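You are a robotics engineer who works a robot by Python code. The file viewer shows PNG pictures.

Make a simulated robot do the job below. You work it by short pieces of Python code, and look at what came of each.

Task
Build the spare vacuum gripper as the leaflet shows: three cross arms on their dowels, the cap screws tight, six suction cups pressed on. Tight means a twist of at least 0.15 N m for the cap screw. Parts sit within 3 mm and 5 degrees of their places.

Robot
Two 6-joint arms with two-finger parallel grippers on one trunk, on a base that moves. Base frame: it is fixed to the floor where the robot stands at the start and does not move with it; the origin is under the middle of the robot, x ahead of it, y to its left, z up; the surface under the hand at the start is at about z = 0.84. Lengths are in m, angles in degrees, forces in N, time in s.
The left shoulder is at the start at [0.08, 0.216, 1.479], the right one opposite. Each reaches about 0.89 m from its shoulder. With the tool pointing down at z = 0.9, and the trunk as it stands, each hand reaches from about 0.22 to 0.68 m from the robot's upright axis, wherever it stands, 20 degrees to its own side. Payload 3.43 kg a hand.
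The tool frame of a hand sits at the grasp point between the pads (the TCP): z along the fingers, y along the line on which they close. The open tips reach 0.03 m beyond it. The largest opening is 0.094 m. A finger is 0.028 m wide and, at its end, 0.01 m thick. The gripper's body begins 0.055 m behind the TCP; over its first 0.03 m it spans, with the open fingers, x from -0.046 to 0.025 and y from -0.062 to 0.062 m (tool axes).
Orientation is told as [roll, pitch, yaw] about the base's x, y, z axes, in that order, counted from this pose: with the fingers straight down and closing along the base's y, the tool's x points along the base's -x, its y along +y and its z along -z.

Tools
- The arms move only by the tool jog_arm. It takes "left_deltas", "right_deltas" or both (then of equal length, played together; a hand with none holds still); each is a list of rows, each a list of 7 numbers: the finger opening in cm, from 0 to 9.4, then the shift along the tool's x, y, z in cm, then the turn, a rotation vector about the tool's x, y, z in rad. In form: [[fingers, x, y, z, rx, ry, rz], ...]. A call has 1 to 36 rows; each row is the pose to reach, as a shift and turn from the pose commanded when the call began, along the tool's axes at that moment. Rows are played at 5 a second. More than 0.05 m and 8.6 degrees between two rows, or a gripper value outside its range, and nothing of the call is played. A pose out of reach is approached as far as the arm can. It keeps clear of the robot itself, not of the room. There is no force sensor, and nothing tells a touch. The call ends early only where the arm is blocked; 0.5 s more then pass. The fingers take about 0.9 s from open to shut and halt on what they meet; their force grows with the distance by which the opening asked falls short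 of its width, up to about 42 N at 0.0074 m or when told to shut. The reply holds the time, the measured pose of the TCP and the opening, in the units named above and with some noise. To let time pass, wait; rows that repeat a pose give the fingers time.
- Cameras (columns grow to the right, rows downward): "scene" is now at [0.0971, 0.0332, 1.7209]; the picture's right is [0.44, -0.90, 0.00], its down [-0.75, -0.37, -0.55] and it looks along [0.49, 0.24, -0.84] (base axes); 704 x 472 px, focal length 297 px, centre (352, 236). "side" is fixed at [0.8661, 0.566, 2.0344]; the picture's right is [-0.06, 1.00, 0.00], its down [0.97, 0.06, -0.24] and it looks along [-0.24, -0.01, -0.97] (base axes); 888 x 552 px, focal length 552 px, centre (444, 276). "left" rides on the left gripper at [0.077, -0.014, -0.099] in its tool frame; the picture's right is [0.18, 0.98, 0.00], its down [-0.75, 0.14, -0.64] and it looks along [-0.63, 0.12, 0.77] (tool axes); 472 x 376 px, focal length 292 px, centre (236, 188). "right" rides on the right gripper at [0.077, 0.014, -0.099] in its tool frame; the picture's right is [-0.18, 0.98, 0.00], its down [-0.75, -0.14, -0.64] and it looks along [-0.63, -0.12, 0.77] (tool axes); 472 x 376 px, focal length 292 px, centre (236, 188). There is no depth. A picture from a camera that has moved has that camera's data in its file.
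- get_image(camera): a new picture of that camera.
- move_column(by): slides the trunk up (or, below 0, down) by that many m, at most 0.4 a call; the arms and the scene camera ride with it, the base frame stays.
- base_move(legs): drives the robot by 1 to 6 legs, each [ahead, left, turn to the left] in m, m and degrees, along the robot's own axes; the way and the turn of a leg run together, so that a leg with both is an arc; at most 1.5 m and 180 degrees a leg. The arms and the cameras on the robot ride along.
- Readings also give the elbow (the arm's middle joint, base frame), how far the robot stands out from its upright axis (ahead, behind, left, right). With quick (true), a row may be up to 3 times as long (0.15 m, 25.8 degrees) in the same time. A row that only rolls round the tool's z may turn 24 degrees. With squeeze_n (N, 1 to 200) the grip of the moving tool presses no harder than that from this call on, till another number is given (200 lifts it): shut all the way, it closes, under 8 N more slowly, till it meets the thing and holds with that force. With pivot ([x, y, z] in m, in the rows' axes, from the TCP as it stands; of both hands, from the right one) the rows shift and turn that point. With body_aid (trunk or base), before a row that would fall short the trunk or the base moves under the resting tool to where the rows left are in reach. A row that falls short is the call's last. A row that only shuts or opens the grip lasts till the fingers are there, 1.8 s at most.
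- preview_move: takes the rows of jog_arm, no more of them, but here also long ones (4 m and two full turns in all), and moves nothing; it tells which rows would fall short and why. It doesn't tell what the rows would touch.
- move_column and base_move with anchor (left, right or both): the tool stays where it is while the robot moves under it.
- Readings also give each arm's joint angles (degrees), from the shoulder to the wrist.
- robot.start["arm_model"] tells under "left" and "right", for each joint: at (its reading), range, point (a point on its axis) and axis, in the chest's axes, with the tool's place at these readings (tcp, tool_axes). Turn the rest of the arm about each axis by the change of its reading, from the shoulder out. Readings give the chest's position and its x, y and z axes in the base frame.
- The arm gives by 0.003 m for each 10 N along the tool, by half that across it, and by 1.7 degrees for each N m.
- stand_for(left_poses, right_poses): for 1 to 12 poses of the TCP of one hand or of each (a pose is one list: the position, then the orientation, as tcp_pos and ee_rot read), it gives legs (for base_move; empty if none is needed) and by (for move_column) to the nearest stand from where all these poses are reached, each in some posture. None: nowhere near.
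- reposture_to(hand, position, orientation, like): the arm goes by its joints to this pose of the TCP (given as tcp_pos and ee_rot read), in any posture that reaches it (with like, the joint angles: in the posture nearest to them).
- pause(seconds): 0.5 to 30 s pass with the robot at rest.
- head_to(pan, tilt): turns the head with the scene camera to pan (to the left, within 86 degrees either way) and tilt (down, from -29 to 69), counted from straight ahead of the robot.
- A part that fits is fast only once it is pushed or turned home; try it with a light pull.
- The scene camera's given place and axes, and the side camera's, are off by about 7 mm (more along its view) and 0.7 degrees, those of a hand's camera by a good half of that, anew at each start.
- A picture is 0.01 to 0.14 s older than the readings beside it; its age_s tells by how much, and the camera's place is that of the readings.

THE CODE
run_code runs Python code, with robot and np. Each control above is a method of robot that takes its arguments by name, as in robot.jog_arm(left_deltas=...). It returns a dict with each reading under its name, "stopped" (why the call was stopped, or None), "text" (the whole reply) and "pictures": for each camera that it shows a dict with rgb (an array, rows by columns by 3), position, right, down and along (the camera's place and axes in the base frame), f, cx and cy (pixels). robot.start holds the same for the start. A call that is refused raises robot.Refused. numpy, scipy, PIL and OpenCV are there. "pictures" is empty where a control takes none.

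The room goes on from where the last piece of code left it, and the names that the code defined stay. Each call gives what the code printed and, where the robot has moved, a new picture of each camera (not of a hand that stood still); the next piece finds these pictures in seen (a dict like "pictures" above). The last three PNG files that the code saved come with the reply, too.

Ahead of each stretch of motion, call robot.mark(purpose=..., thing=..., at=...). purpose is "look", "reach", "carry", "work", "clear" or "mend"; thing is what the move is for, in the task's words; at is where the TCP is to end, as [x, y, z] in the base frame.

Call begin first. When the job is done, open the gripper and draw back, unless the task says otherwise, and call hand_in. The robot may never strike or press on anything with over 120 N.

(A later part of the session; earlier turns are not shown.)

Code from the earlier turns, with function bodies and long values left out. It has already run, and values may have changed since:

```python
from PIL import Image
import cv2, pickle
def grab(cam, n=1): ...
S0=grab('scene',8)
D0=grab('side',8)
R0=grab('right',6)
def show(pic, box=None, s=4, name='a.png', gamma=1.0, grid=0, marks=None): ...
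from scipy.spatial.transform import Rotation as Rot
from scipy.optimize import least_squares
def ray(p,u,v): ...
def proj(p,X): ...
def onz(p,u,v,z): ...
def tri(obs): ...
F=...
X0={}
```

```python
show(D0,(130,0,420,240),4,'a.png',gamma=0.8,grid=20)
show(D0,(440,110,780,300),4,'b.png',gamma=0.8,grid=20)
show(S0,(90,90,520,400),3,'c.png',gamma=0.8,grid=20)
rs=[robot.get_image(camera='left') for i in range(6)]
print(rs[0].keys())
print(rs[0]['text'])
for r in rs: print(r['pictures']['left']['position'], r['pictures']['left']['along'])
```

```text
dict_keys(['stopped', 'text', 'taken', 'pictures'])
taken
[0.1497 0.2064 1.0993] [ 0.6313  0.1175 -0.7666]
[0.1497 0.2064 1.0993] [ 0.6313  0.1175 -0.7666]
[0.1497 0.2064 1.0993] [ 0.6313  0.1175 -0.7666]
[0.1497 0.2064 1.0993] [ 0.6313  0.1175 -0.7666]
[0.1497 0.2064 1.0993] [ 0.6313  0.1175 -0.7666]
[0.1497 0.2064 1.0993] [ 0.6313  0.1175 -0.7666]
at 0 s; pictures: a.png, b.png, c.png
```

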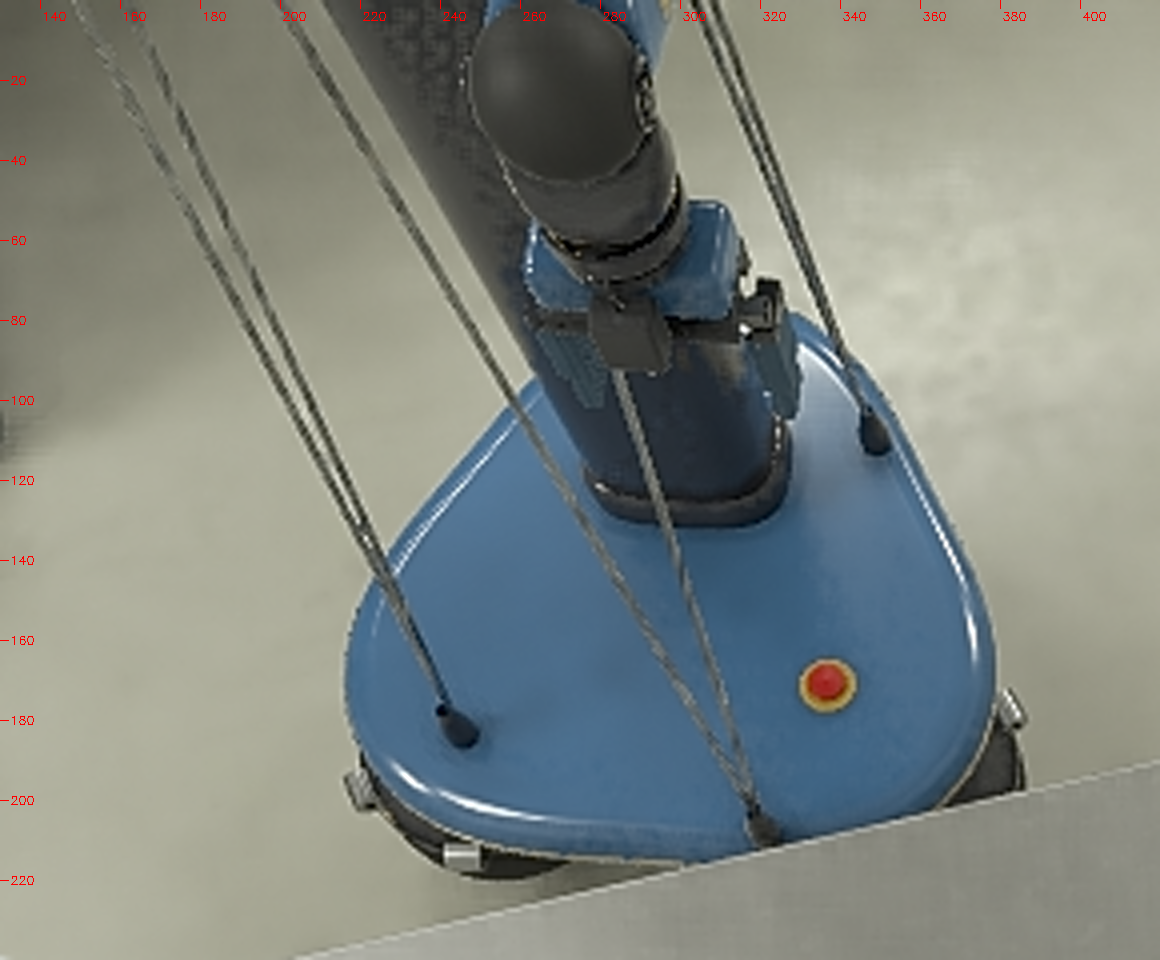

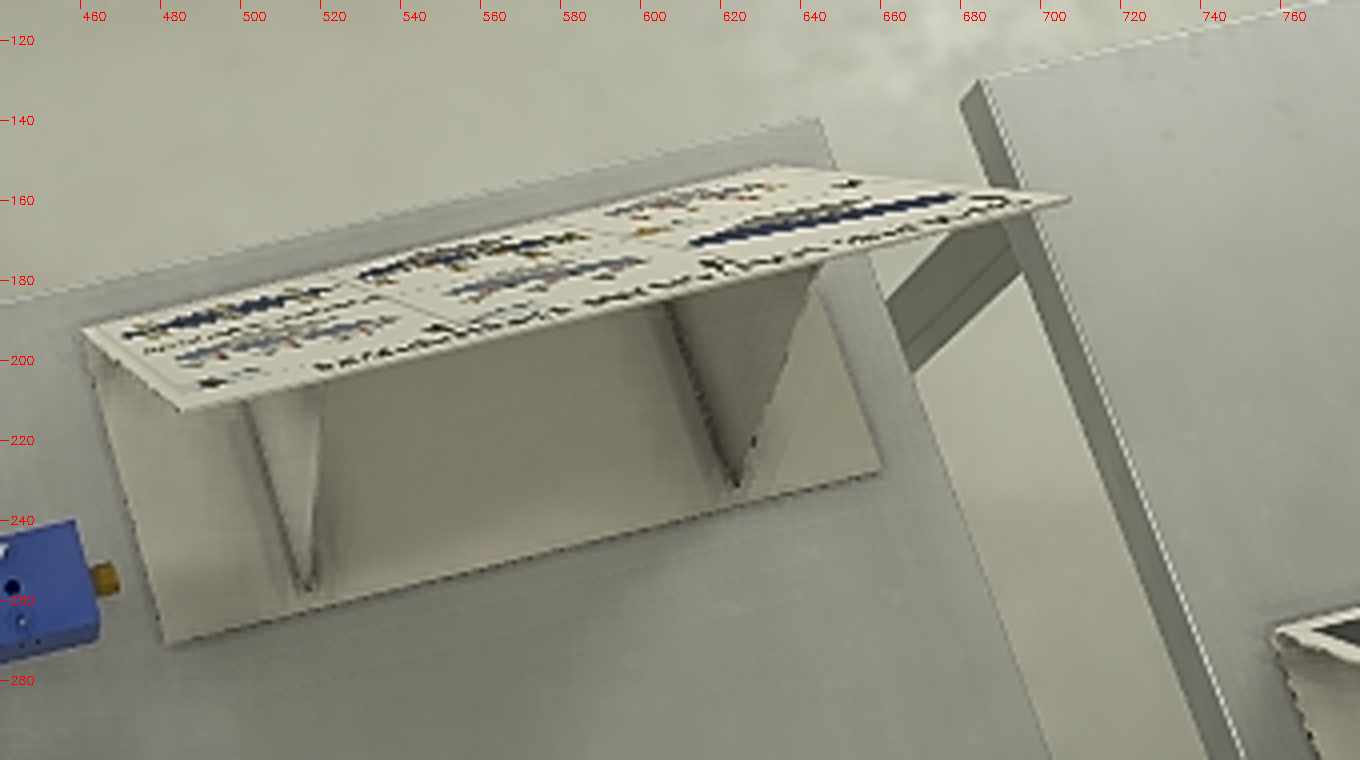

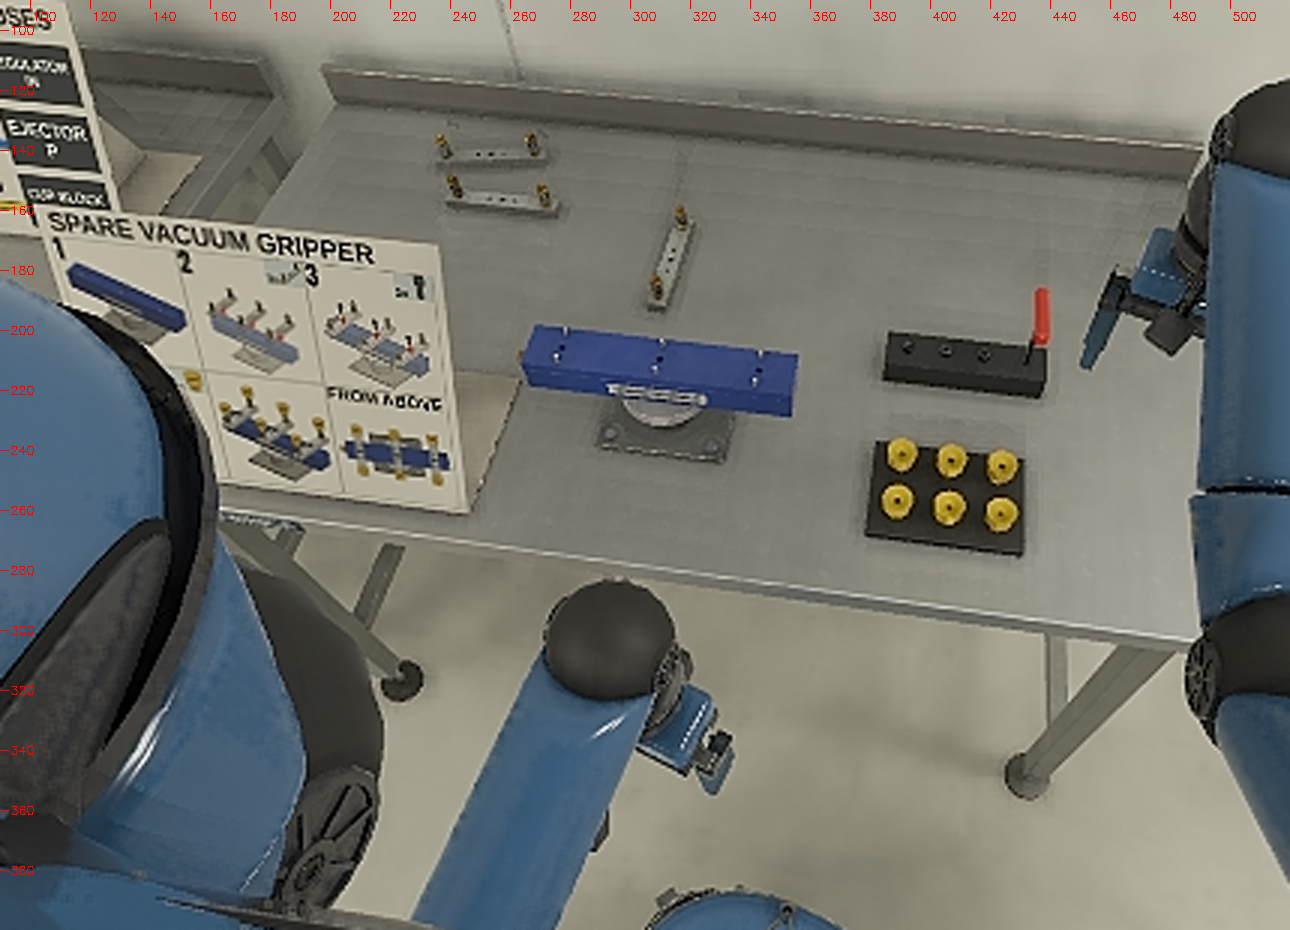

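```python
TH=np.radians(17.4)
U=np.array([np.cos(TH),np.sin(TH),0]);V=np.array([-np.sin(TH),np.cos(TH),0]);Z=np.array([0,0,1.])
def uvz(X): X=np.asarray(X); return np.array([X@U,X@V,X[2]])
def xyz(u,v,z): return u*U+v*V+z*Z
for n,uv in dict(c_nr=(95,265),c_nl=(644.5,139.5),lf_br=(460.5,192),lf_bl=(634,151),lf_backr=(481.5,271),lf_backl=(660,228),back_l=(752,440),back_r=(330,551)).items():
    print(n,uvz(onz(D0,*uv,0.84)))
print('leaf top r',uvz(tri([(D0,485.5,212.5),(S0,236,171.3)])[0]))
print('leaf top l',uvz(tri([(D0,707.5,159.5),(S0,101,158)])[0]))
print('legs',uvz(onz(S0,432,348,0.0)),uvz(onz(S0,223.5,317,0.0)))
for z in (0.2,0.25,0.3):
  print(z,[onz(D0,*uv,z)[:2] for uv in [(245,183),(321,208),(348.5,108),(337,171),(300,216),(260,220)]])
print(proj(D0,[[0,0,0.25],[0,0,0.84],[0.1,0,0.84],[0.2,0,0.84],[0.0,0,1.2]]))
for k,X in X0.items(): print(k,uvz(X))
```

```text
c_nr [ 0.4983 -0.3988  0.84  ]
c_nl [0.5059 0.8937 0.84  ]
lf_br [0.5284 0.4377 0.84  ]
lf_bl [0.528 0.86  0.84 ]
lf_backr [0.7222 0.436  0.84  ]
lf_backl [0.7237 0.8558 0.84  ]
back_l [1.2085 0.8866 0.84  ]
back_r [ 1.2028 -0.0042  0.84  ]
leaf top r [0.677  0.4383 1.0941]
leaf top l [0.6728 0.8702 1.0871]
legs [ 0.5463 -0.3771  0.    ] [ 0.5315  0.8348 -0.    ]
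0.2 [array([ 0.1193, -0.1877]), array([0.1979, 0.0932]), array([-0.198 ,  0.1513]), array([0.0545, 0.1349]), array([0.2318, 0.0229]), array([ 0.2546, -0.1153])]
0.25 [array([ 0.1397, -0.1672]), array([0.2161, 0.1061]), array([-0.169 ,  0.1626]), array([0.0766, 0.1467]), array([0.2491, 0.0377]), array([ 0.2713, -0.0968])]
0.3 [array([ 0.16  , -0.1466]), array([0.2343, 0.119 ]), array([-0.14  ,  0.1739]), array([0.0987, 0.1584]), array([0.2664, 0.0525]), array([ 0.2879, -0.0782])]
[[297.7901 148.6656]
 [236.7572  39.2353]
 [230.7642  74.7854]
 [224.5572 111.6049]
 [165.932  -87.7525]]
h1 [0.6938 0.1293 0.932 ]
h2 [0.694  0.2414 0.9303]
h3 [0.6938 0.3544 0.9287]
a1 [0.9326 0.2933 0.8383]
a2 [1.0146 0.5588 0.8344]
a3 [1.108  0.6083 0.8329]
c_n1 [ 0.5916 -0.151   0.8631]
c_n2 [ 0.5917 -0.0956  0.8613]
c_n3 [ 0.5921 -0.0396  0.8613]
c_f1 [ 0.6526 -0.1511  0.8637]
c_f2 [ 0.6527 -0.0947  0.8631]
c_f3 [ 0.6528 -0.0396  0.862 ]
s1 [ 0.8042 -0.1253  0.8717]
s2 [ 0.8045 -0.0796  0.872 ]
s3 [ 0.8047 -0.0337  0.8723]
keyhole [ 0.8041 -0.1768  0.8652]
key [ 0.8042 -0.1738  0.9551]
beam_nr [0.6654 0.0882 0.9321]
beam_fr [0.7212 0.0891 0.9332]
beam_nl [0.6657 0.3945 0.9269]
beam_fl [0.7228 0.3941 0.928 ]
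tray_nr [ 0.5614 -0.1807  0.8362]
tray_nl [ 0.562  -0.0094  0.8316]
tray_fr [ 0.682 -0.18   0.84 ]
tray_fl [ 0.6828 -0.0083  0.8362]
nip1n [0.8674 0.2958 0.8666]
nip1f [0.997  0.2913 0.8689]
at 0 s; pictures: none, as the robot has not moved
```

```python
show(D0,(0,140,160,290),7,'a.png',gamma=0.8,grid=10)
show(S0,(440,105,560,225),9,'b.png',gamma=0.7,grid=10)
AM=robot.start['arm_model']
def fk(hand,q):
    m=AM[hand]; pts=np.array(m['point'],float); ax=np.array(m['axis'],float)
    R=np.eye(3); t=np.zeros(3); out=[]
    for i in range(7):
        out.append(R@pts[i]+t)
        if np.linalg.norm(ax[i])<0.5: continue
        Ri=Rot.from_rotvec(ax[i]/np.linalg.norm(ax[i])*np.radians(q[i]-m['at'][i])).as_matrix()
        t=R@(pts[i]-Ri@pts[i])+t; R=R@Ri
    T=np.array(m['tool_axes'],float).T
    return np.array(out), R@np.array(m['tcp'])+t, R@T
R0T=np.diag([-1.,1,-1])
def Rtool(yaw,pitch=0,roll=0):
    return Rot.from_euler('xyz',[roll,pitch,yaw],degrees=True).as_matrix()@R0T
def ik(hand,p,R,q0=None):
    m=AM[hand]; idx=[0,1,3,4,5,6]
    lo=np.array([m['range'][i][0] for i in idx]);hi=np.array([m['range'][i][1] for i in idx])
    q0=np.array(m['at'] if q0 is None else q0,float)
    def res(x):
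        q=np.zeros(7);q[idx]=x
        _,t,RR=fk(hand,q)
        return np.r_[(t-p)*1000,Rot.from_matrix(RR@R.T).as_rotvec()*200]
    s=least_squares(res,np.clip(q0[idx],lo+0.01,hi-0.01),bounds=(lo,hi))
    q=np.zeros(7);q[idx]=s.x
    return q,np.linalg.norm(s.fun)
for nm,poses in dict(a3=[list(xyz(1.108,0.61,0.87))+[0,0,17.4+77]], all3=[list(xyz(1.108,0.61,0.87))+[0,0,17.4+77],list(xyz(0.694,0.13,0.97))+[0,0,17.4],list(xyz(0.694,0.355,0.97))+[0,0,17.4],list(xyz(0.933,0.293,0.87))+[0,0,17.4]]).items():
    for h in ('left','right'):
        try:
            r=robot.stand_for(**{h+'_poses':poses}); print(nm,h,r['text'])
        except Exception as e: print(nm,h,e)
```

```text
a3 left legs: [[0.225, 0.45, 0.0]]
by: -0.3
a3 right legs: [[0.15, 0.6, 0.0], [0.0, 0.0, 90.0]]
by: -0.2
all3 left legs: None
by: None
all3 right legs: None
by: None
at 0 s; pictures: scene, side, a.png, b.png
```

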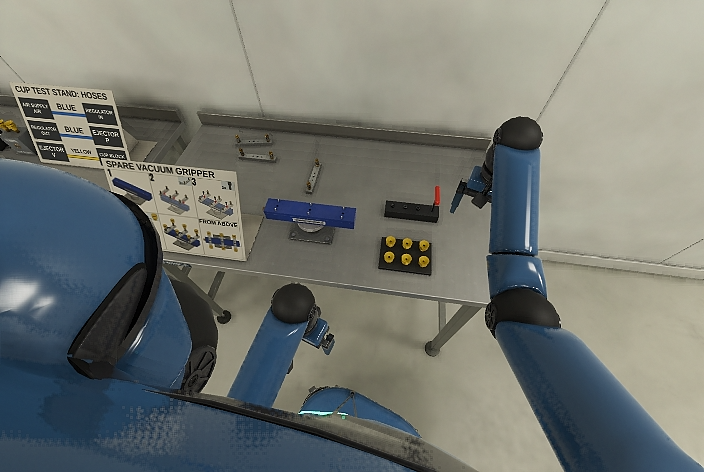

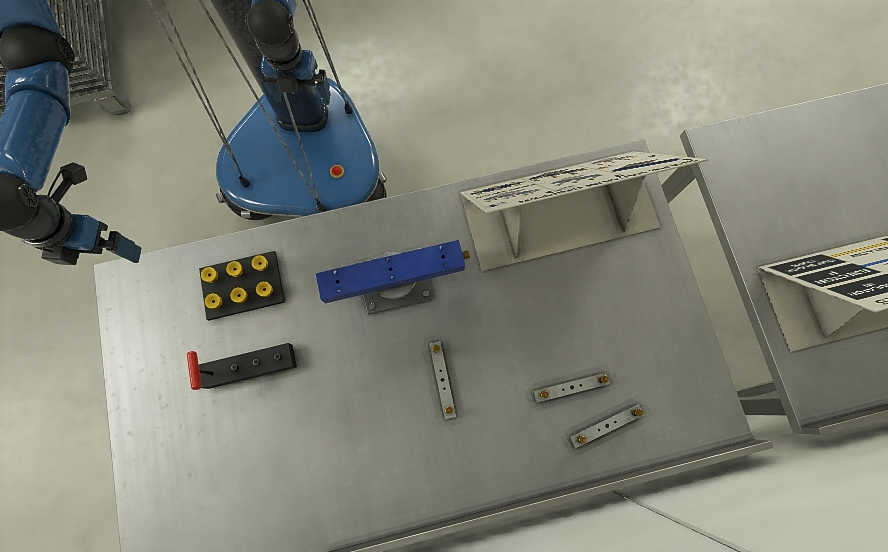

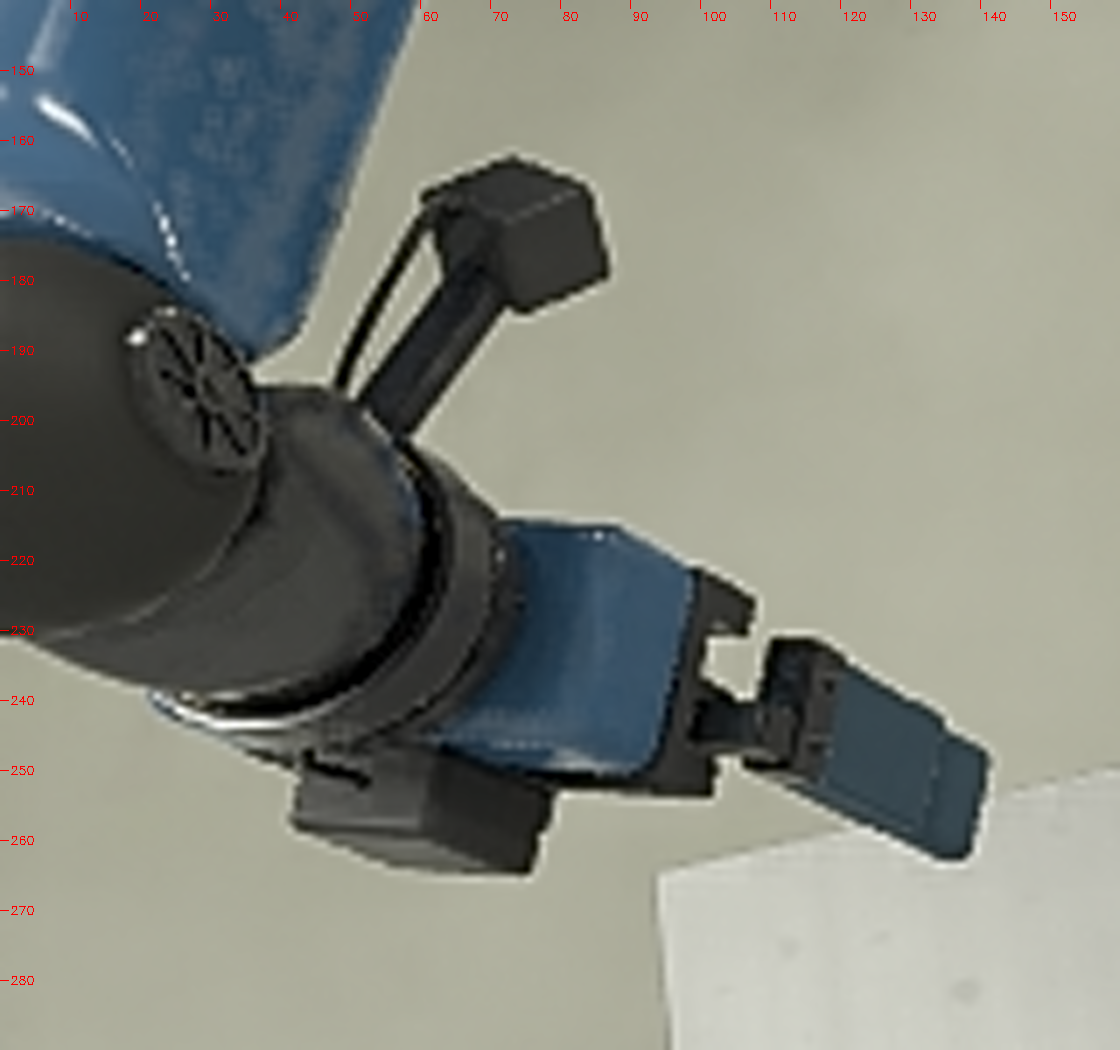

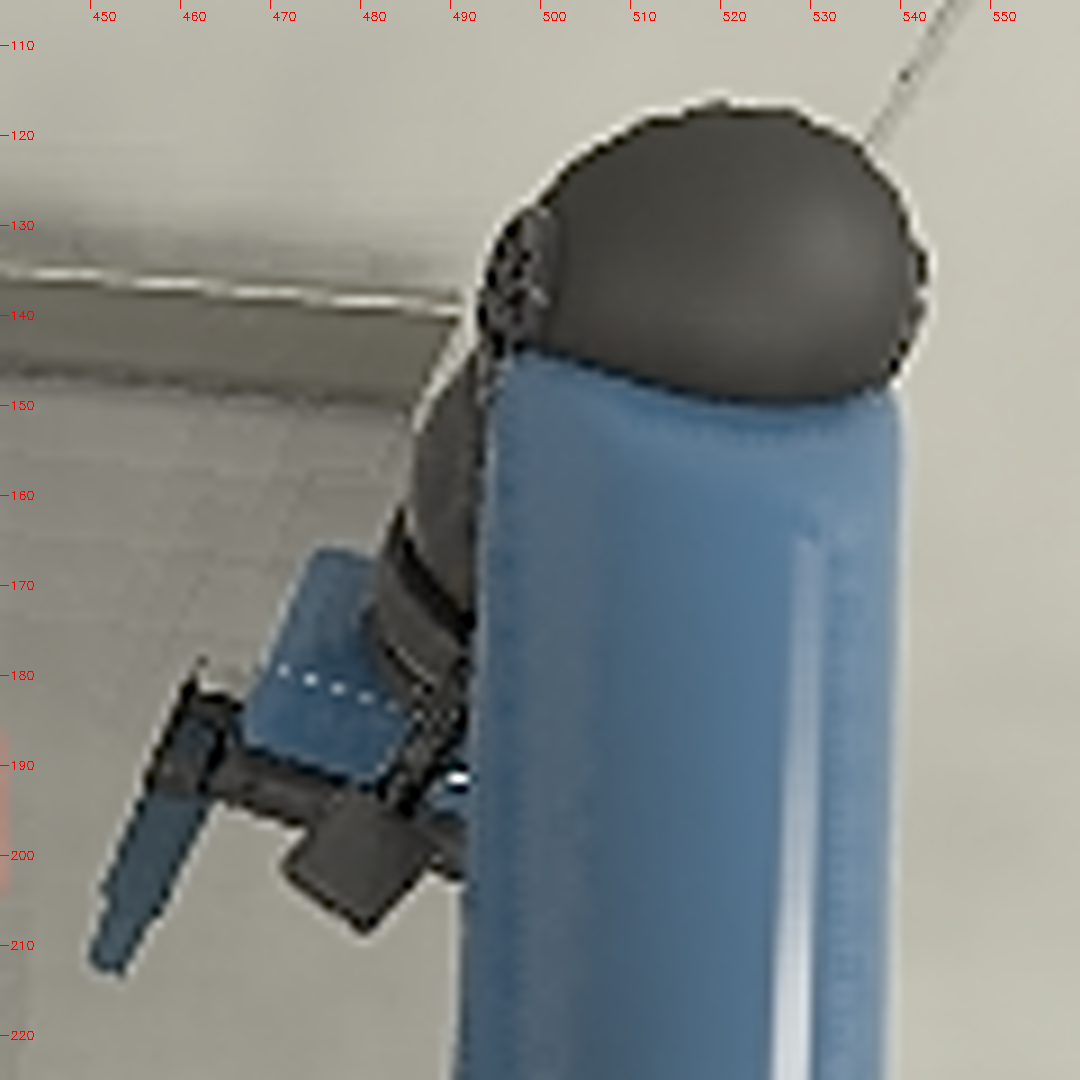

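```python
LF=np.array([xyz(0.528+(0.677-0.528)*s,v,0.84+(1.10-0.84)*s) for s in np.linspace(0,1,14) for v in np.linspace(0.435,0.865,30)])
def segd(Pts,a,b):
    ab=b-a;t=np.clip(((Pts-a)@ab)/(ab@ab),0,1);return np.linalg.norm(Pts-(a+t[:,None]*ab),axis=1).min()
def Rz(a): return Rot.from_euler('z',a,degrees=True).as_matrix()
def ik_down(hand,pc):
    # analytic for tool straight down; pc in chest frame; returns elbow,wrist,sh, q1,q2,q4,q6
    sh=np.array([0.0797,0.2156 if hand=='left' else -0.2156,0])
    w=pc+np.array([0,0,0.205]);d=w-sh;r=np.hypot(d[0],d[1]);L=np.linalg.norm(d)
    l1,l2=0.3643,0.3198
    c=(L*L-l1*l1-l2*l2)/(2*l1*l2)
    if abs(c)>1: return None
    bend=np.arccos(c)
    el=np.arctan2(d[2],r)-np.arctan2(l2*np.sin(bend),l1+l2*np.cos(bend))
    az=np.arctan2(d[1],d[0]);h=np.array([np.cos(az),np.sin(az),0])
    e=sh+l1*(np.cos(el)*h+np.sin(el)*Z)
    return sh,e,w,np.degrees(az),np.degrees(el),np.degrees(bend),np.degrees(el+bend)
print(ik_down('right',np.array(AM['right']['tcp'])),AM['right']['at'])
print(ik_down('left',np.array(AM['left']['tcp'])),AM['left']['at'])
```

```text
(array([ 0.0797, -0.2156,  0.    ]), array([ 0.3507, -0.1235, -0.2254]), array([ 0.6377, -0.026 , -0.1234]), np.float64(18.766987614255516), np.float64(-38.216283793746705), np.float64(56.809544235447035), np.float64(18.59326044170033)) [-18.78, 45.89, 0.0, 69.36, -0.01, -115.16, 18.76]
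(array([0.0797, 0.2156, 0.    ]), array([-0.0877,  0.2078, -0.3235]), array([ 0.2278,  0.2225, -0.2733]), np.float64(2.667489553409539), np.float64(-117.38743545214514), np.float64(126.41286055386605), np.float64(9.025425101720906)) [2.73, -33.26, 0.0, 138.86, 0.05, -105.55, -2.66]
at 0 s; pictures: none, as the robot has not moved
```

```python
def check(hand,stand,zc,p):
    u0,v0,hd=stand
    Rb=Rz(hd+17.4);o=xyz(u0,v0,zc)
    r=ik_down(hand,Rb.T@(p-o))
    if r is None: return None
    sh,e,w,az,el,bend,fe=r
    if abs(az)>103 or bend<14 or bend>131 or fe>16.5 or el+84.1<-62: return None
    sh,e,w=[Rb@a+o for a in (sh,e,w)]
    c=min(segd(LF,sh,e)-0.06,segd(LF,e,w)-0.05)
    return c,bend,fe,az,e[2]
TG=dict(a1=(0.933,0.295,0.872),a2=(1.014,0.558,0.872),a3=(1.106,0.606,0.872))
def best(hand,stand,pts,zs=np.arange(1.2,1.51,0.01)):
    out=[]
    for zc in zs:
        rs=[check(hand,stand,zc,xyz(*p)) for p in pts]
        if all(r is not None for r in rs): out.append((min(r[0] for r in rs),zc,min(r[1] for r in rs)))
    return max(out) if out else None
res=[]
for hand,hds in (('right',range(20,80,10)),('left',range(-70,-10,10))):
  for u0 in (0.26,0.28,0.30,0.32):
    rr=[]
    for v0 in np.arange(0.2,0.8,0.025):
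      for hd in hds:
        st=(u0,v0,hd)
        b3=best(hand,st,[TG['a3']])
        if b3 is None: continue
        bb=best(hand,st,[(0.694,v,z) for v in (0.13,0.243,0.355) for z in (0.97,1.04)],zs=[1.5])
        if bb is None: continue
        rr.append((round(min(b3[0],bb[0]),3),np.round(st,3),np.round(b3,3),np.round(bb,3)))
    rr.sort(key=lambda a:-a[0])
    for r in rr[:4]: print(hand,r)
```

```text
at 0 s; pictures: none, as the robot has not moved
```

```python
for st in [(0.28,0.5,45),(0.30,0.5,45),(0.30,0.6,45),(0.30,0.65,50)]:
    print(st)
    print(' a3',best('right',st,[TG['a3']]),' a2',best('right',st,[TG['a2']]))
    u0,v0,hd=st;Rb=Rz(hd+17.4)
    for v in (0.13,0.243,0.355):
      for z in (0.97,1.04):
        o=xyz(u0,v0,1.5);r=ik_down('right',Rb.T@(xyz(0.694,v,z)-o));print('  ',v,z,np.round(r[3:],1),check('right',st,1.5,xyz(0.694,v,z)))
```

```text
(0.28, 0.5, 45)
 a3 (np.float64(0.01416131770319913), np.float64(1.27), np.float64(15.955012510532924))  a2 (np.float64(0.06700223292093668), np.float64(1.4700000000000002), np.float64(19.942634728637817))
   0.13 0.97 [-98.2 -86.1  93.    6.9] (np.float64(0.11628957921245725), np.float64(93.00983020207825), np.float64(6.906842218673245), np.float64(-98.16181392785624), np.float64(1.1365423255395914))
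   0.13 1.04 [-98.2 -83.6 103.1  19.5] None
   0.243 0.97 [-83.1 -99.  105.3   6.2] (np.float64(0.10294680588513509), np.float64(105.27037807449834), np.float64(6.245373641297828), np.float64(-83.10235243206218), np.float64(1.140210042369034))
   0.243 1.04 [-83.1 -96.4 116.   19.6] None
   0.355 0.97 [ -58.4 -107.3  111.4    4.1] (np.float64(0.053365877494087166), np.float64(111.35981664507732), np.float64(4.1082497957982245), np.float64(-58.40547201208432), np.float64(1.1520891886286686))
   0.355 1.04 [ -58.4 -104.9  122.6   17.7] None
(0.3, 0.5, 45)
 a3 (np.float64(0.042584713947782016), np.float64(1.32), np.float64(18.04722666880984))  a2 (np.float64(0.09292227517818125), np.float64(1.5000000000000002), np.float64(16.93149470472927))
   0.13 0.97 [-100.9  -87.9   94.9    7. ] (np.float64(0.10291267039819357), np.float64(94.93443033732166), np.float64(7.015507034425055), np.float64(-100.93669300903053), np.float64(1.1359402770753158))
   0.13 1.04 [-100.9  -85.3  105.1   19.8] None
   0.243 0.97 [ -86.  -101.5  107.3    5.7] (np.float64(0.0969396699534859), np.float64(107.27046567655786), np.float64(5.7314281354983825), np.float64(-85.9858619235089), np.float64(1.1430629980450528))
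   0.243 1.04 [-86.  -99.  118.1  19.1] None
   0.355 0.97 [ -59.8 -110.5  113.4    2.9] (np.float64(0.053275519894927306), np.float64(113.43647495177645), np.float64(2.890658891781165), np.float64(-59.79263055138695), np.float64(1.1588724491916542))
   0.355 1.04 [ -59.8 -108.4  124.9   16.5] (np.float64(0.09788819082861584), np.float64(124.88815381199005), np.float64(16.461486364504854), np.float64(-59.79263055138695), np.float64(1.1543780271804336))
(0.3, 0.6, 45)
 a3 (np.float64(0.07581822791946799), np.float64(1.3800000000000001), np.float64(16.08582644304508))  a2 (np.float64(0.07322400889360375), np.float64(1.5100000000000002), np.float64(25.30561930344452))
   0.13 0.97 [-108.7  -74.3   78.9    4.6] None
   0.13 1.04 [-108.7  -72.3   89.    16.7] None
   0.243 0.97 [-99.6 -89.6  96.7   7.1] (np.float64(0.06124761803909383), np.float64(96.6528805163524), np.float64(7.05724428682387), np.float64(-99.63263755312616), np.float64(1.1357090724917729))
   0.243 1.04 [-99.6 -87.  106.9  19.9] None
   0.355 0.97 [ -83.8 -102.8  108.2    5.4] (np.float64(0.03595279053012872), np.float64(108.2303480201875), np.float64(5.426113756820548), np.float64(-83.8012225550021), np.float64(1.1447590558225385))
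   0.355 1.04 [ -83.8 -100.3  119.1   18.9] None
(0.3, 0.65, 50)
 a3 (np.float64(0.09290240888894533), np.float64(1.4100000000000001), np.float64(15.374751182142258))  a2 (np.float64(0.05970899175896553), np.float64(1.5100000000000002), np.float64(30.710984594328952))
   0.13 0.97 [-118.1  -64.5   65.1    0.7] None
   0.13 1.04 [-118.1  -63.1   75.7   12.6] None
   0.243 0.97 [-111.7  -81.1   87.4    6.3] None
   0.243 1.04 [-111.7  -78.7   97.4   18.6] None
   0.355 0.97 [-100.8  -95.8  102.5    6.7] (np.float64(0.025855139229452664), np.float64(102.52305938363214), np.float64(6.722225835645612), np.float64(-100.7608659055576), np.float64(1.137565493399643))
   0.355 1.04 [-100.8  -93.1  113.    19.9] None
at 0 s; pictures: none, as the robot has not moved
```

```python
for uv in [(147,0),(163,0),(200,0),(283,88),(303,0),(308,0)]:
    print(uv,[np.round(onz(D0,*uv,z)[:2],3) for z in (0.7,0.84,0.95,1.05,1.15)])
show(S0,(280,370,440,440),8,'a.png',gamma=0.7,grid=10)
show(D0,(0,0,440,260),3,'b.png',gamma=0.7,grid=20)
```

```text
(147, 0) [array([-0.214, -0.339]), array([-0.1  , -0.244]), array([-0.011, -0.169]), array([ 0.069, -0.101]), array([ 0.15 , -0.034])]
(163, 0) [array([-0.216, -0.294]), array([-0.103, -0.203]), array([-0.014, -0.133]), array([ 0.068, -0.068]), array([ 0.149, -0.004])]
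(200, 0) [array([-0.222, -0.189]), array([-0.108, -0.11 ]), array([-0.018, -0.048]), array([0.063, 0.009]), array([0.145, 0.066])]
(283, 88) [array([0.042, 0.081]), array([0.129, 0.132]), array([0.197, 0.172]), array([0.258, 0.208]), array([0.32 , 0.245])]
(303, 0) [array([-0.239,  0.102]), array([-0.123,  0.151]), array([-0.032,  0.189]), array([0.051, 0.224]), array([0.134, 0.259])]
(308, 0) [array([-0.24 ,  0.116]), array([-0.124,  0.164]), array([-0.033,  0.201]), array([0.05 , 0.234]), array([0.133, 0.268])]
at 0 s; pictures: a.png, b.png
```

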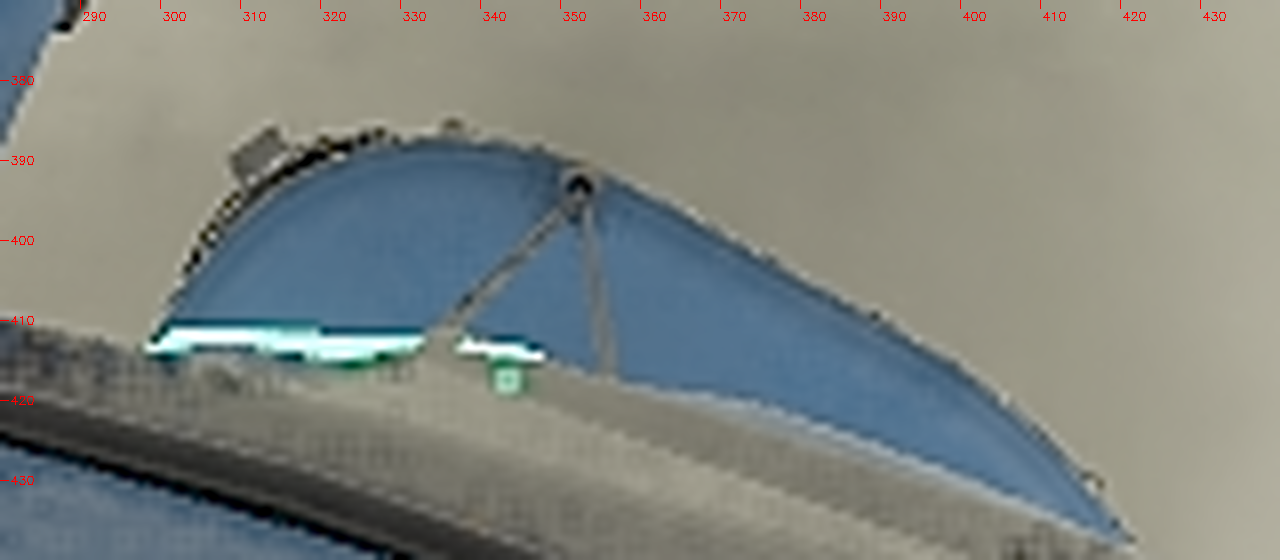

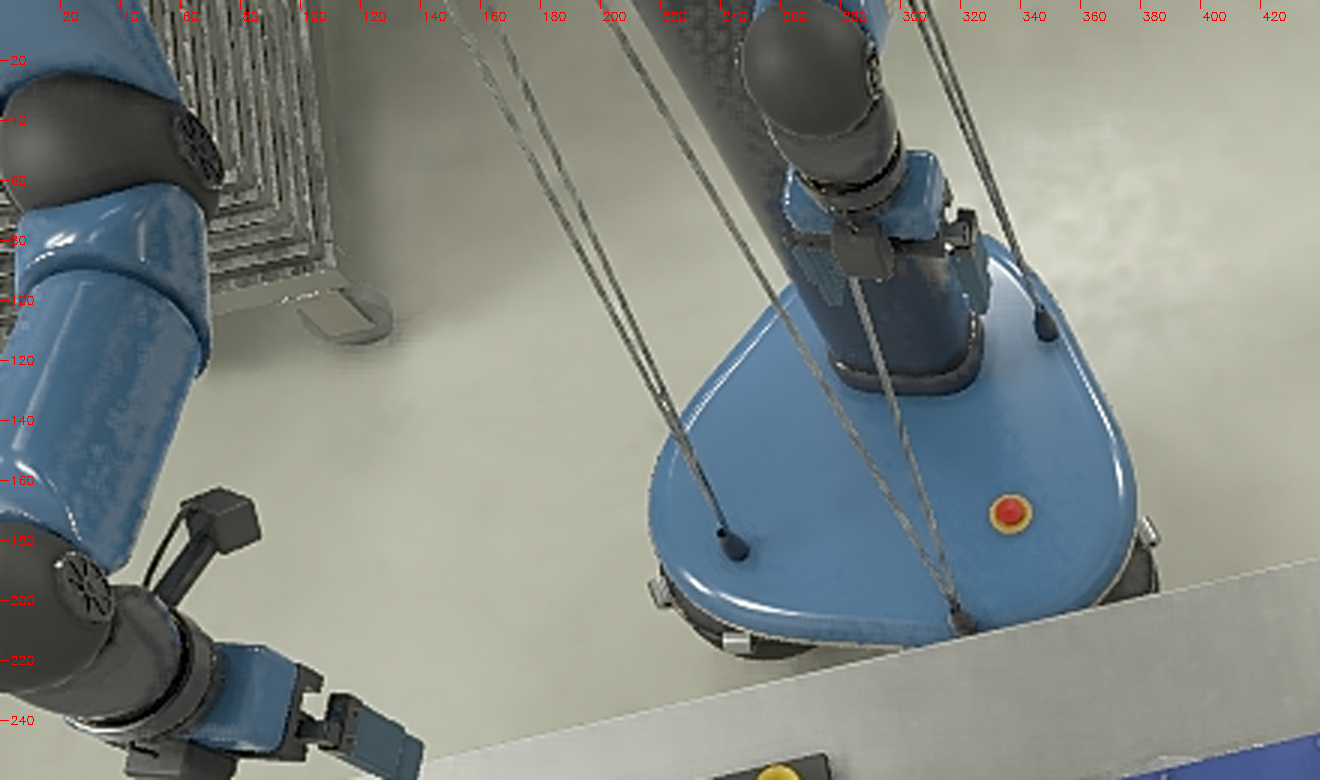

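```python
A,r=tri([(D0,320,205),(S0,352.3,393.3)]);print(A,r)
def plane(p,a,b):
    o,d1=ray(p,*a);_,d2=ray(p,*b);n=np.cross(d1,d2);return n/np.linalg.norm(n)
for sa,sc in [((283,88),(336,411)),((200,0),(356.3,417))]:
    n1=plane(D0,(318.5,202),sa);n2=plane(S0,(352.5,395),sc);d=np.cross(n1,n2);d/=d[2]
    print(d,[A+d*(z-A[2]) for z in (0.84,1.1)])
for k,(a,b) in dict(a1=((436.1,348.2),(448.8,410.3)),a2=((544.3,394.3),(604.6,378.8)),a3=((582.5,439.7),(638.8,412.4))).items():
    p,q=uvz(onz(D0,*a,0.878)),uvz(onz(D0,*b,0.878));d=q-p
    print(k,p,q,(p+q)/2,np.degrees(np.arctan2(d[1],d[0])),np.linalg.norm(d))
```

```text
[0.2122 0.0971 0.2574] [array([-2.,  1.]), array([-1.7,  0.2])]
[-0.2134  0.0207  1.    ] [array([0.0879, 0.1092, 0.84  ]), array([0.0324, 0.1146, 1.1   ])]
[-0.2203 -0.1458  1.    ] [array([0.0839, 0.0122, 0.84  ]), array([ 0.0266, -0.0257,  1.1   ])]
a1 [0.8685 0.296  0.878 ] [0.9971 0.2908 0.878 ] [0.9328 0.2934 0.878 ] -2.3236984726109204 0.1287193160108415
a2 [1.0139 0.4883 0.878 ] [1.0142 0.6177 0.878 ] [1.014 0.553 0.878] 89.87249204060042 0.12945901928969336
a3 [1.1182 0.5373 0.878 ] [1.0952 0.6643 0.878 ] [1.1067 0.6008 0.878 ] 100.2716537427576 0.12908065805063967
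at 0 s; pictures: none, as the robot has not moved
```

```python
ST=(0.32,0.305,-30)
for nm,h,p in [('a1','left',TG['a1']),('a2','left',TG['a2']),('a3','left',TG['a3'])]:
    print(nm,[(round(z,2),np.round(check(h,ST,z,xyz(*p))[:2],3)) for z in (1.33,1.35,1.37,1.4,1.45,1.479,1.509) if check(h,ST,z,xyz(*p))])
for v in (0.13,0.243,0.355):
    for z in (0.972,1.0,1.025):
        c=check('left',ST,1.509,xyz(0.694,v,z));print('L',v,z,None if c is None else np.round(c,3))
for p in [(0.804,-0.12,0.905),(0.804,-0.168,0.97),(0.653,-0.145,0.885),(0.592,-0.035,0.885),(0.63,0.13,1.03),(0.694,0.13,1.03),(0.63,0.243,1.03),(0.63,0.355,1.03),(0.76,0.355,1.0),(0.694,0.13,1.06),(0.694,0.355,1.06)]:
    c=check('right',ST,1.509,xyz(*p));print('R',p,None if c is None else np.round(c,3))
print(xyz(ST[0],ST[1],0))
```

```text
a1 [(1.33, array([-0.029, 79.145])), (1.35, array([-0.027, 76.498])), (1.37, array([-0.026, 73.617])), (1.4, array([-0.021, 68.816])), (1.45, array([-0.004, 59.288])), (1.48, array([ 0.01 , 52.615])), (1.51, array([ 0.035, 44.393]))]
a2 [(1.33, array([-0.052, 62.453])), (1.35, array([-0.05 , 59.494])), (1.37, array([-0.054, 56.206])), (1.4, array([-0.039, 50.542])), (1.45, array([ 0.008, 38.291])), (1.48, array([ 0.049, 28.197]))]
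a3 [(1.33, array([ 0.048, 16.091]))]
L 0.13 0.972 [  0.098  85.64    4.936 -28.508   1.149]
L 0.13 1.0 [  0.097  90.023   9.888 -28.508   1.15 ]
L 0.13 1.025 [  0.097  93.61   14.298 -28.508   1.151]
L 0.243 0.972 [  0.085 100.449   5.558 -16.649   1.146]
L 0.243 1.0 [  0.091 104.939  10.685 -16.649   1.146]
L 0.243 1.025 [  0.097 108.684  15.356 -16.649   1.145]
L 0.355 0.972 [  0.048 109.167   3.303   3.837   1.159]
L 0.355 1.0 [  0.066 113.875   8.498   3.837   1.158]
L 0.355 1.025 [  0.082 117.859  13.308   3.837   1.156]
R (0.804, -0.12, 0.905) None
R (0.804, -0.168, 0.97) [  0.463  25.335 -16.519   4.761   1.266]
R (0.653, -0.145, 0.885) [  0.447  56.467 -13.775  -1.005   1.166]
R (0.592, -0.035, 0.885) [ 0.414 77.602 -9.911  9.948  1.145]
R (0.63, 0.13, 1.03) [ 0.287 98.79  15.882 38.41   1.147]
R (0.694, 0.13, 1.03) [ 0.284 86.769 13.531 37.121  1.16 ]
R (0.63, 0.243, 1.03) [ 0.189 92.751 14.887 55.26   1.153]
R (0.63, 0.355, 1.03) [ 0.114 80.558 11.82  68.413  1.169]
R (0.76, 0.355, 1.0) [ 0.104 45.559 -4.458 60.013  1.23 ]
R (0.694, 0.13, 1.06) None
R (0.694, 0.355, 1.06) [ 0.134 72.15  12.633 63.822  1.195]
[0.2141 0.3867 0.    ]
at 0 s; pictures: none, as the robot has not moved
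```

```python
def arm_spheres(hand,q,Rb,o,opening=0.05):
    pts,t,RT=fk(hand,q)
    sh,p2,e,p4,w=pts[1],pts[2],pts[3],pts[4],pts[5]
    ua=(p2-sh)/np.linalg.norm(p2-sh)
    S=[]
    for s in np.linspace(0,0.25,9): S.append((sh+ua*s,0.055))
    a=sh+ua*0.25
    for s in np.linspace(0.25,1,4): S.append((a+(e-a)*s,0.055))
    for s in np.linspace(0.25,1,4): S.append((e+(p4-e)*s,0.055-0.008*s))
    for s in np.linspace(0.1,1,10): S.append((p4+(w-p4)*s,0.045))
    for z in np.linspace(-0.205,-0.14,4): S.append((t+RT@[0,0,z],0.048))
    for x in (-0.028,0.005):
        for y in (-0.035,0,0.035):
            for z in (-0.11,-0.08): S.append((t+RT@[x,y,z],0.026))
    for y in (-1,1):
        S.append((t+RT@[0,y*(opening/2+0.008),-0.06],0.018))
        for z in (-0.035,-0.01,0.016): S.append((t+RT@[0,y*(opening/2+0.005),z],0.015))
    S.append((t+RT@[0.085,-0.015 if hand=='left' else 0.015,-0.108],0.022))
    C=np.array([s[0] for s in S])@Rb.T+o; r=np.array([s[1] for s in S])
    return C,r
def overlay(p,C,r,name,box=None,s=2):
    im=cv2.resize(np.clip(p['rgb'],0,255).astype(np.uint8),None,fx=s,fy=s,interpolation=cv2.INTER_CUBIC)
    for c,rr in zip(C,r):
        d=(c-p['position']);z=d@p['along']
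        if z<0.15: continue
        n=d/np.linalg.norm(d);e1=np.cross(n,[0.1,0.2,1]);e1/=np.linalg.norm(e1);e2=np.cross(n,e1)
        ring=np.array([c+rr*(np.cos(a)*e1+np.sin(a)*e2) for a in np.linspace(0,6.283,30)])
        cv2.polylines(im,[(proj(p,ring)*s).astype(np.int32)],True,(255,0,0),1)
    if box: im=im[box[1]*s:box[3]*s,box[0]*s:box[2]*s]
    Image.fromarray(im).save(name)
o=np.array([0,0,1.4787])
C1,r1=arm_spheres('right',AM['right']['at'],np.eye(3),o,0.094);C2,r2=arm_spheres('left',AM['left']['at'],np.eye(3),o,0.094)
overlay(S0,np.r_[C1,C2],np.r_[r1,r2],'a.png',(200,90,704,472),2)
overlay(D0,np.r_[C1,C2],np.r_[r1,r2],'b.png',(0,0,400,300),3)
```

```text
at 0 s; pictures: a.png, b.png
```

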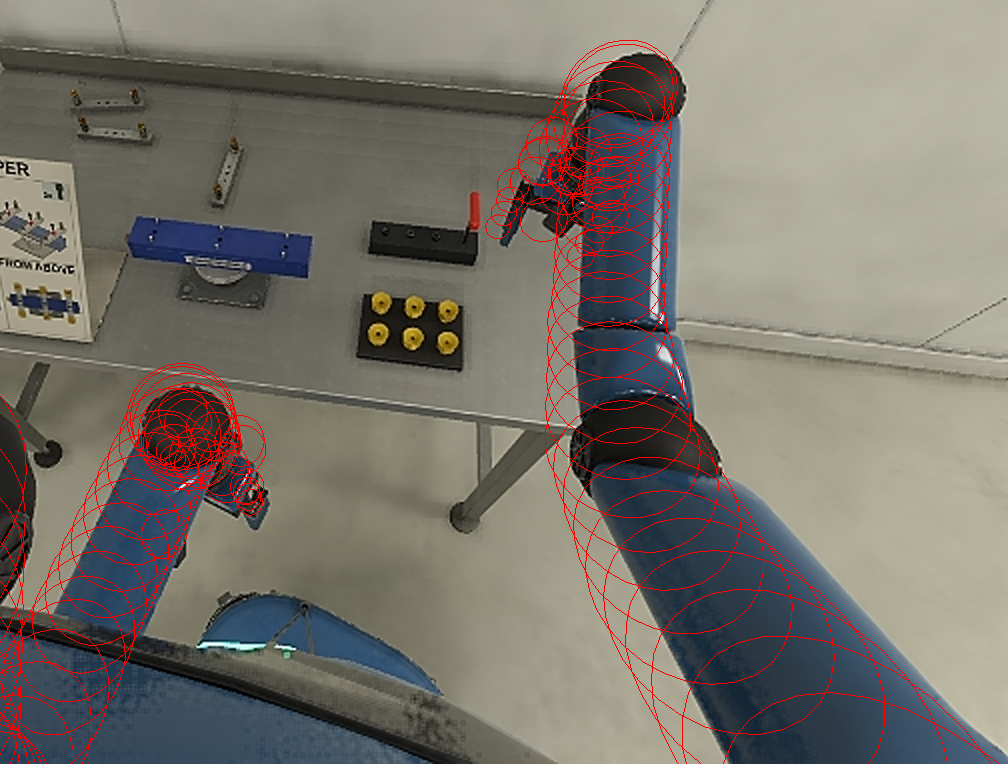

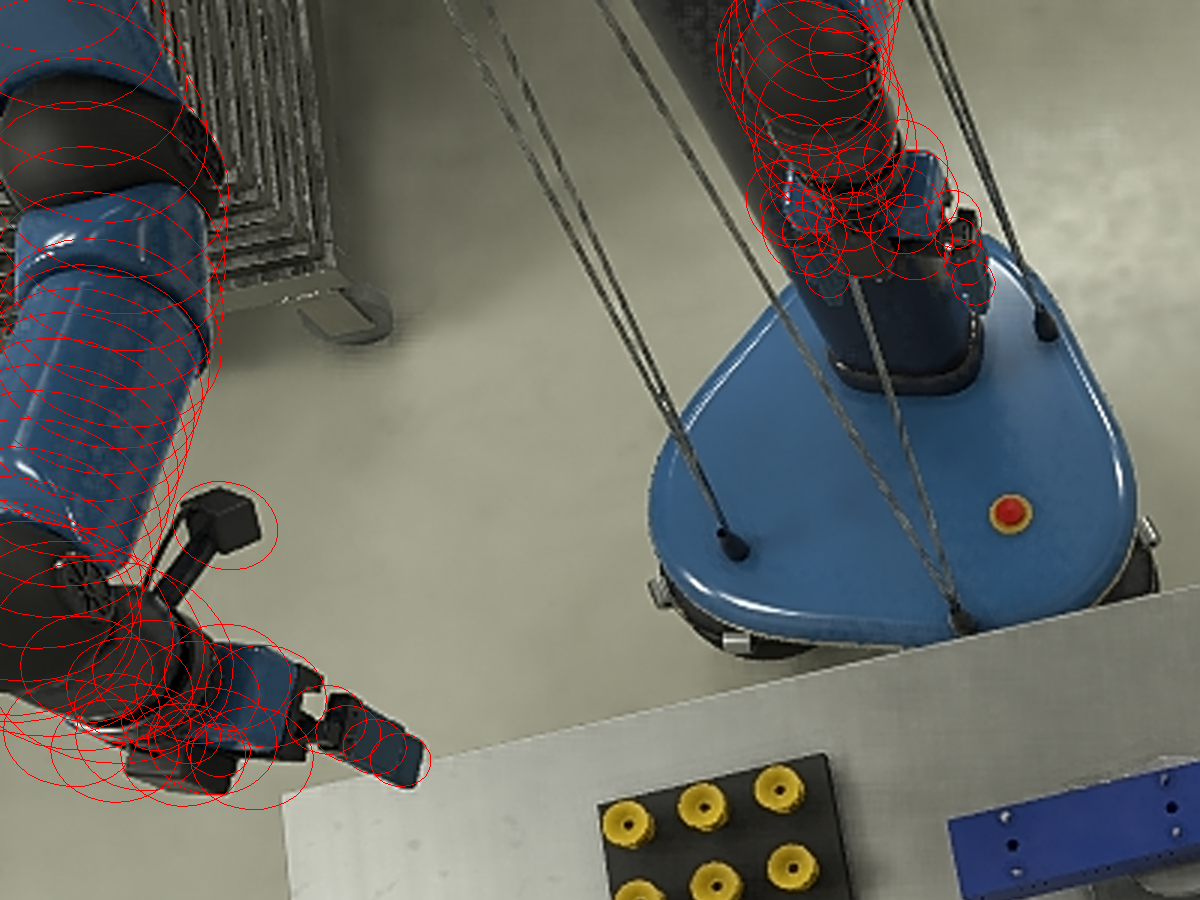

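```python
def q_down(hand,pc,yaw):
    r=ik_down(hand,pc)
    if r is None: return None
    sh,e,w,az,el,bend,fe=r
    q7=((yaw-az)+180)%360-180
    return np.array([az if hand=='left' else -az, el+84.11,0,bend+12.5,0,-(96.56+fe),q7 if hand=='left' else -q7])
def clear(hand,stand,zc,p,yawt,opening=0.05,det=False):
    u0,v0,hd=stand
    Rb=Rz(hd+17.4);o=xyz(u0,v0,zc)
    q=q_down(hand,Rb.T@(xyz(*p)-o),yawt-hd)
    if q is None or q[3]<22 or q[5]<-114.5 or q[3]>146 or abs(q[0])>106: return -1 if not det else (-1,None,q)
    C,r=arm_spheres(hand,q,Rb,o,opening)
    d=np.linalg.norm(C[:,None]-LF[None],axis=2).min(1)-r
    return d.min() if not det else (round(d.min(),3),int(d.argmin()),np.round(q,0))
for ST in [(0.32,0.305,-30),(0.33,0.27,-30),(0.33,0.25,-35),(0.33,0.30,-35),(0.34,0.25,-30),(0.33,0.33,-45),(0.33,0.29,-45)]:
    Rb=Rz(ST[2]);shl=np.array([ST[0],ST[1],0])+Rb@[0.08,0.216,0];shr=np.array([ST[0],ST[1],0])+Rb@[0.08,-0.216,0]
    print(ST,'shoulders',shl[:2],shr[:2])
    zs=np.arange(1.25,1.511,0.01)
    for k,yw in (('a1',0),('a2',90),('a3',100)):
        c=[clear('left',ST,z,TG[k],yw) for z in zs];i=int(np.argmax(c));print('  ',k,round(zs[i],2),clear('left',ST,zs[i],TG[k],yw,det=True))
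    print('   h3',[clear('left',ST,1.509,(0.694,0.355,z),0,det=True) for z in (0.972,1.0)])
    print('   transit',[round(clear('left',ST,1.509,p,yw),3) for p,yw in [((0.76,0.35,1.0),0),((0.82,0.33,1.0),0),((0.9,0.33,1.0),20),((0.95,0.4,1.0),50),((1.0,0.48,1.0),80),((1.014,0.556,1.0),90),((1.106,0.604,1.04),100)]])
```

```text
(0.32, 0.305, -30) shoulders [0.4973 0.4521] [0.2813 0.0779]
   a1 1.51 (np.float64(0.027), 14, array([ 10.,  21.,   0.,  57.,   0., -77.,  20.]))
   a2 1.5 (np.float64(0.09), 13, array([ 42.,  37.,   0.,  30.,   0., -67.,  78.]))
   a3 1.34 (np.float64(0.05), 8, array([ 44.,  56.,   0.,  23.,   0., -79.,  86.]))
   h3 [(np.float64(0.024), 41, array([   4.,  -22.,    0.,  122.,    0., -100.,   26.])), (np.float64(0.022), 41, array([   4.,  -21.,    0.,  126.,    0., -105.,   26.]))]
   transit [np.float64(0.04), np.float64(0.024), np.float64(0.015), np.float64(0.015), np.float64(0.04), np.float64(0.057), np.float64(0.211)]
(0.33, 0.27, -30) shoulders [0.5073 0.4171] [0.2913 0.0429]
   a1 1.51 (np.float64(0.032), 14, array([ 14.,  16.,   0.,  63.,   0., -79.,  16.]))
   a2 1.51 (np.float64(0.115), 14, array([ 46.,  40.,   0.,  22.,   0., -62.,  74.]))
   a3 1.34 (np.float64(0.051), 8, array([ 48.,  56.,   0.,  23.,   0., -80.,  82.]))
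   h3 [(np.float64(0.024), 41, array([ 12., -26.,   0., 124.,   0., -99.,  18.])), (np.float64(0.022), 41, array([  12.,  -25.,    0.,  129.,    0., -104.,   18.]))]
   transit [np.float64(0.049), np.float64(0.036), np.float64(0.025), np.float64(0.016), np.float64(0.036), np.float64(0.057), np.float64(0.212)]
(0.33, 0.25, -35) shoulders [0.5194 0.3811] [0.2716 0.0272]
   a1 1.51 (np.float64(0.044), 14, array([ 23.,  13.,   0.,  68.,   0., -81.,  12.]))
   a2 1.51 (np.float64(0.116), 14, array([ 55.,  40.,   0.,  23.,   0., -63.,  70.]))
   a3 1.34 (np.float64(0.055), 8, array([ 56.,  57.,   0.,  22.,   0., -79.,  79.]))
   h3 [(np.float64(0.024), 41, array([ 27., -29.,   0., 126.,   0., -97.,   8.])), (np.float64(0.022), 41, array([  27.,  -29.,    0.,  131.,    0., -102.,    8.]))]
   transit [np.float64(0.061), np.float64(0.051), np.float64(0.039), np.float64(0.024), np.float64(0.035), np.float64(0.059), np.float64(0.216)]
(0.33, 0.3, -35) shoulders [0.5194 0.4311] [0.2716 0.0772]
   a1 1.51 (np.float64(0.022), 14, array([ 17.,  15.,   0.,  65.,   0., -80.,  18.]))
   a2 1.51 (np.float64(0.083), 13, array([ 49.,  33.,   0.,  36.,   0., -69.,  76.]))
   a3 1.37 (np.float64(0.066), 8, array([ 52.,  52.,   0.,  26.,   0., -78.,  83.]))
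   h3 [(np.float64(0.024), 41, array([ 12., -27.,   0., 125.,   0., -98.,  23.])), (np.float64(0.022), 41, array([  12.,  -26.,    0.,  130.,    0., -103.,   23.]))]
   transit [np.float64(0.044), np.float64(0.028), np.float64(0.017), np.float64(0.01), np.float64(0.029), np.float64(0.047), np.float64(0.177)]
(0.34, 0.25, -30) shoulders [0.5173 0.3971] [0.3013 0.0229]
   a1 1.51 (np.float64(0.037), 14, array([ 16.,  14.,   0.,  67.,   0., -80.,  14.]))
   a2 1.51 (np.float64(0.107), 14, array([ 48.,  38.,   0.,  27.,   0., -65.,  72.]))
   a3 1.34 (np.float64(0.044), 8, array([ 50.,  54.,   0.,  28.,   0., -82.,  80.]))
   h3 [(np.float64(0.024), 41, array([ 17., -28.,   0., 126.,   0., -98.,  13.])), (np.float64(0.022), 41, array([  17.,  -28.,    0.,  131.,    0., -103.,   13.]))]
   transit [np.float64(0.055), np.float64(0.044), np.float64(0.031), np.float64(0.019), np.float64(0.033), np.float64(0.056), np.float64(0.203)]
(0.33, 0.33, -45) shoulders [0.5393 0.4262] [0.2338 0.1207]
   a1 1.51 (np.float64(0.017), 14, array([ 27.,  11.,   0.,  70.,   0., -81.,  18.]))
   a2 1.51 (np.float64(0.064), 12, array([ 61.,  27.,   0.,  45.,   0., -73.,  74.]))
   a3 1.4 (np.float64(0.082), 9, array([ 63.,  48.,   0.,  29.,   0., -77.,  82.]))
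   h3 [(np.float64(0.024), 41, array([ 20., -30.,   0., 127.,   0., -97.,  25.])), (np.float64(0.022), 41, array([  20.,  -30.,    0.,  132.,    0., -102.,   25.]))]
   transit [np.float64(0.045), np.float64(0.028), np.float64(0.015), np.float64(0.006), np.float64(0.021), np.float64(0.038), np.float64(0.155)]
(0.33, 0.29, -45) shoulders [0.5393 0.3862] [0.2338 0.0807]
   a1 1.51 (np.float64(0.037), 14, array([ 32.,   9.,   0.,  73.,   0., -82.,  13.]))
   a2 1.51 (np.float64(0.08), 13, array([ 65.,  31.,   0.,  39.,   0., -70.,  70.]))
   a3 1.38 (np.float64(0.077), 8, array([ 66.,  51.,   0.,  26.,   0., -77.,  79.]))
   h3 [(np.float64(0.024), 41, array([ 34., -32.,   0., 128.,   0., -96.,  11.])), (np.float64(0.022), 41, array([  34.,  -32.,    0.,  133.,    0., -101.,   11.]))]
   transit [np.float64(0.059), np.float64(0.047), np.float64(0.033), np.float64(0.019), np.float64(0.026), np.float64(0.047), np.float64(0.174)]
at 0 s; pictures: none, as the robot has not moved
```

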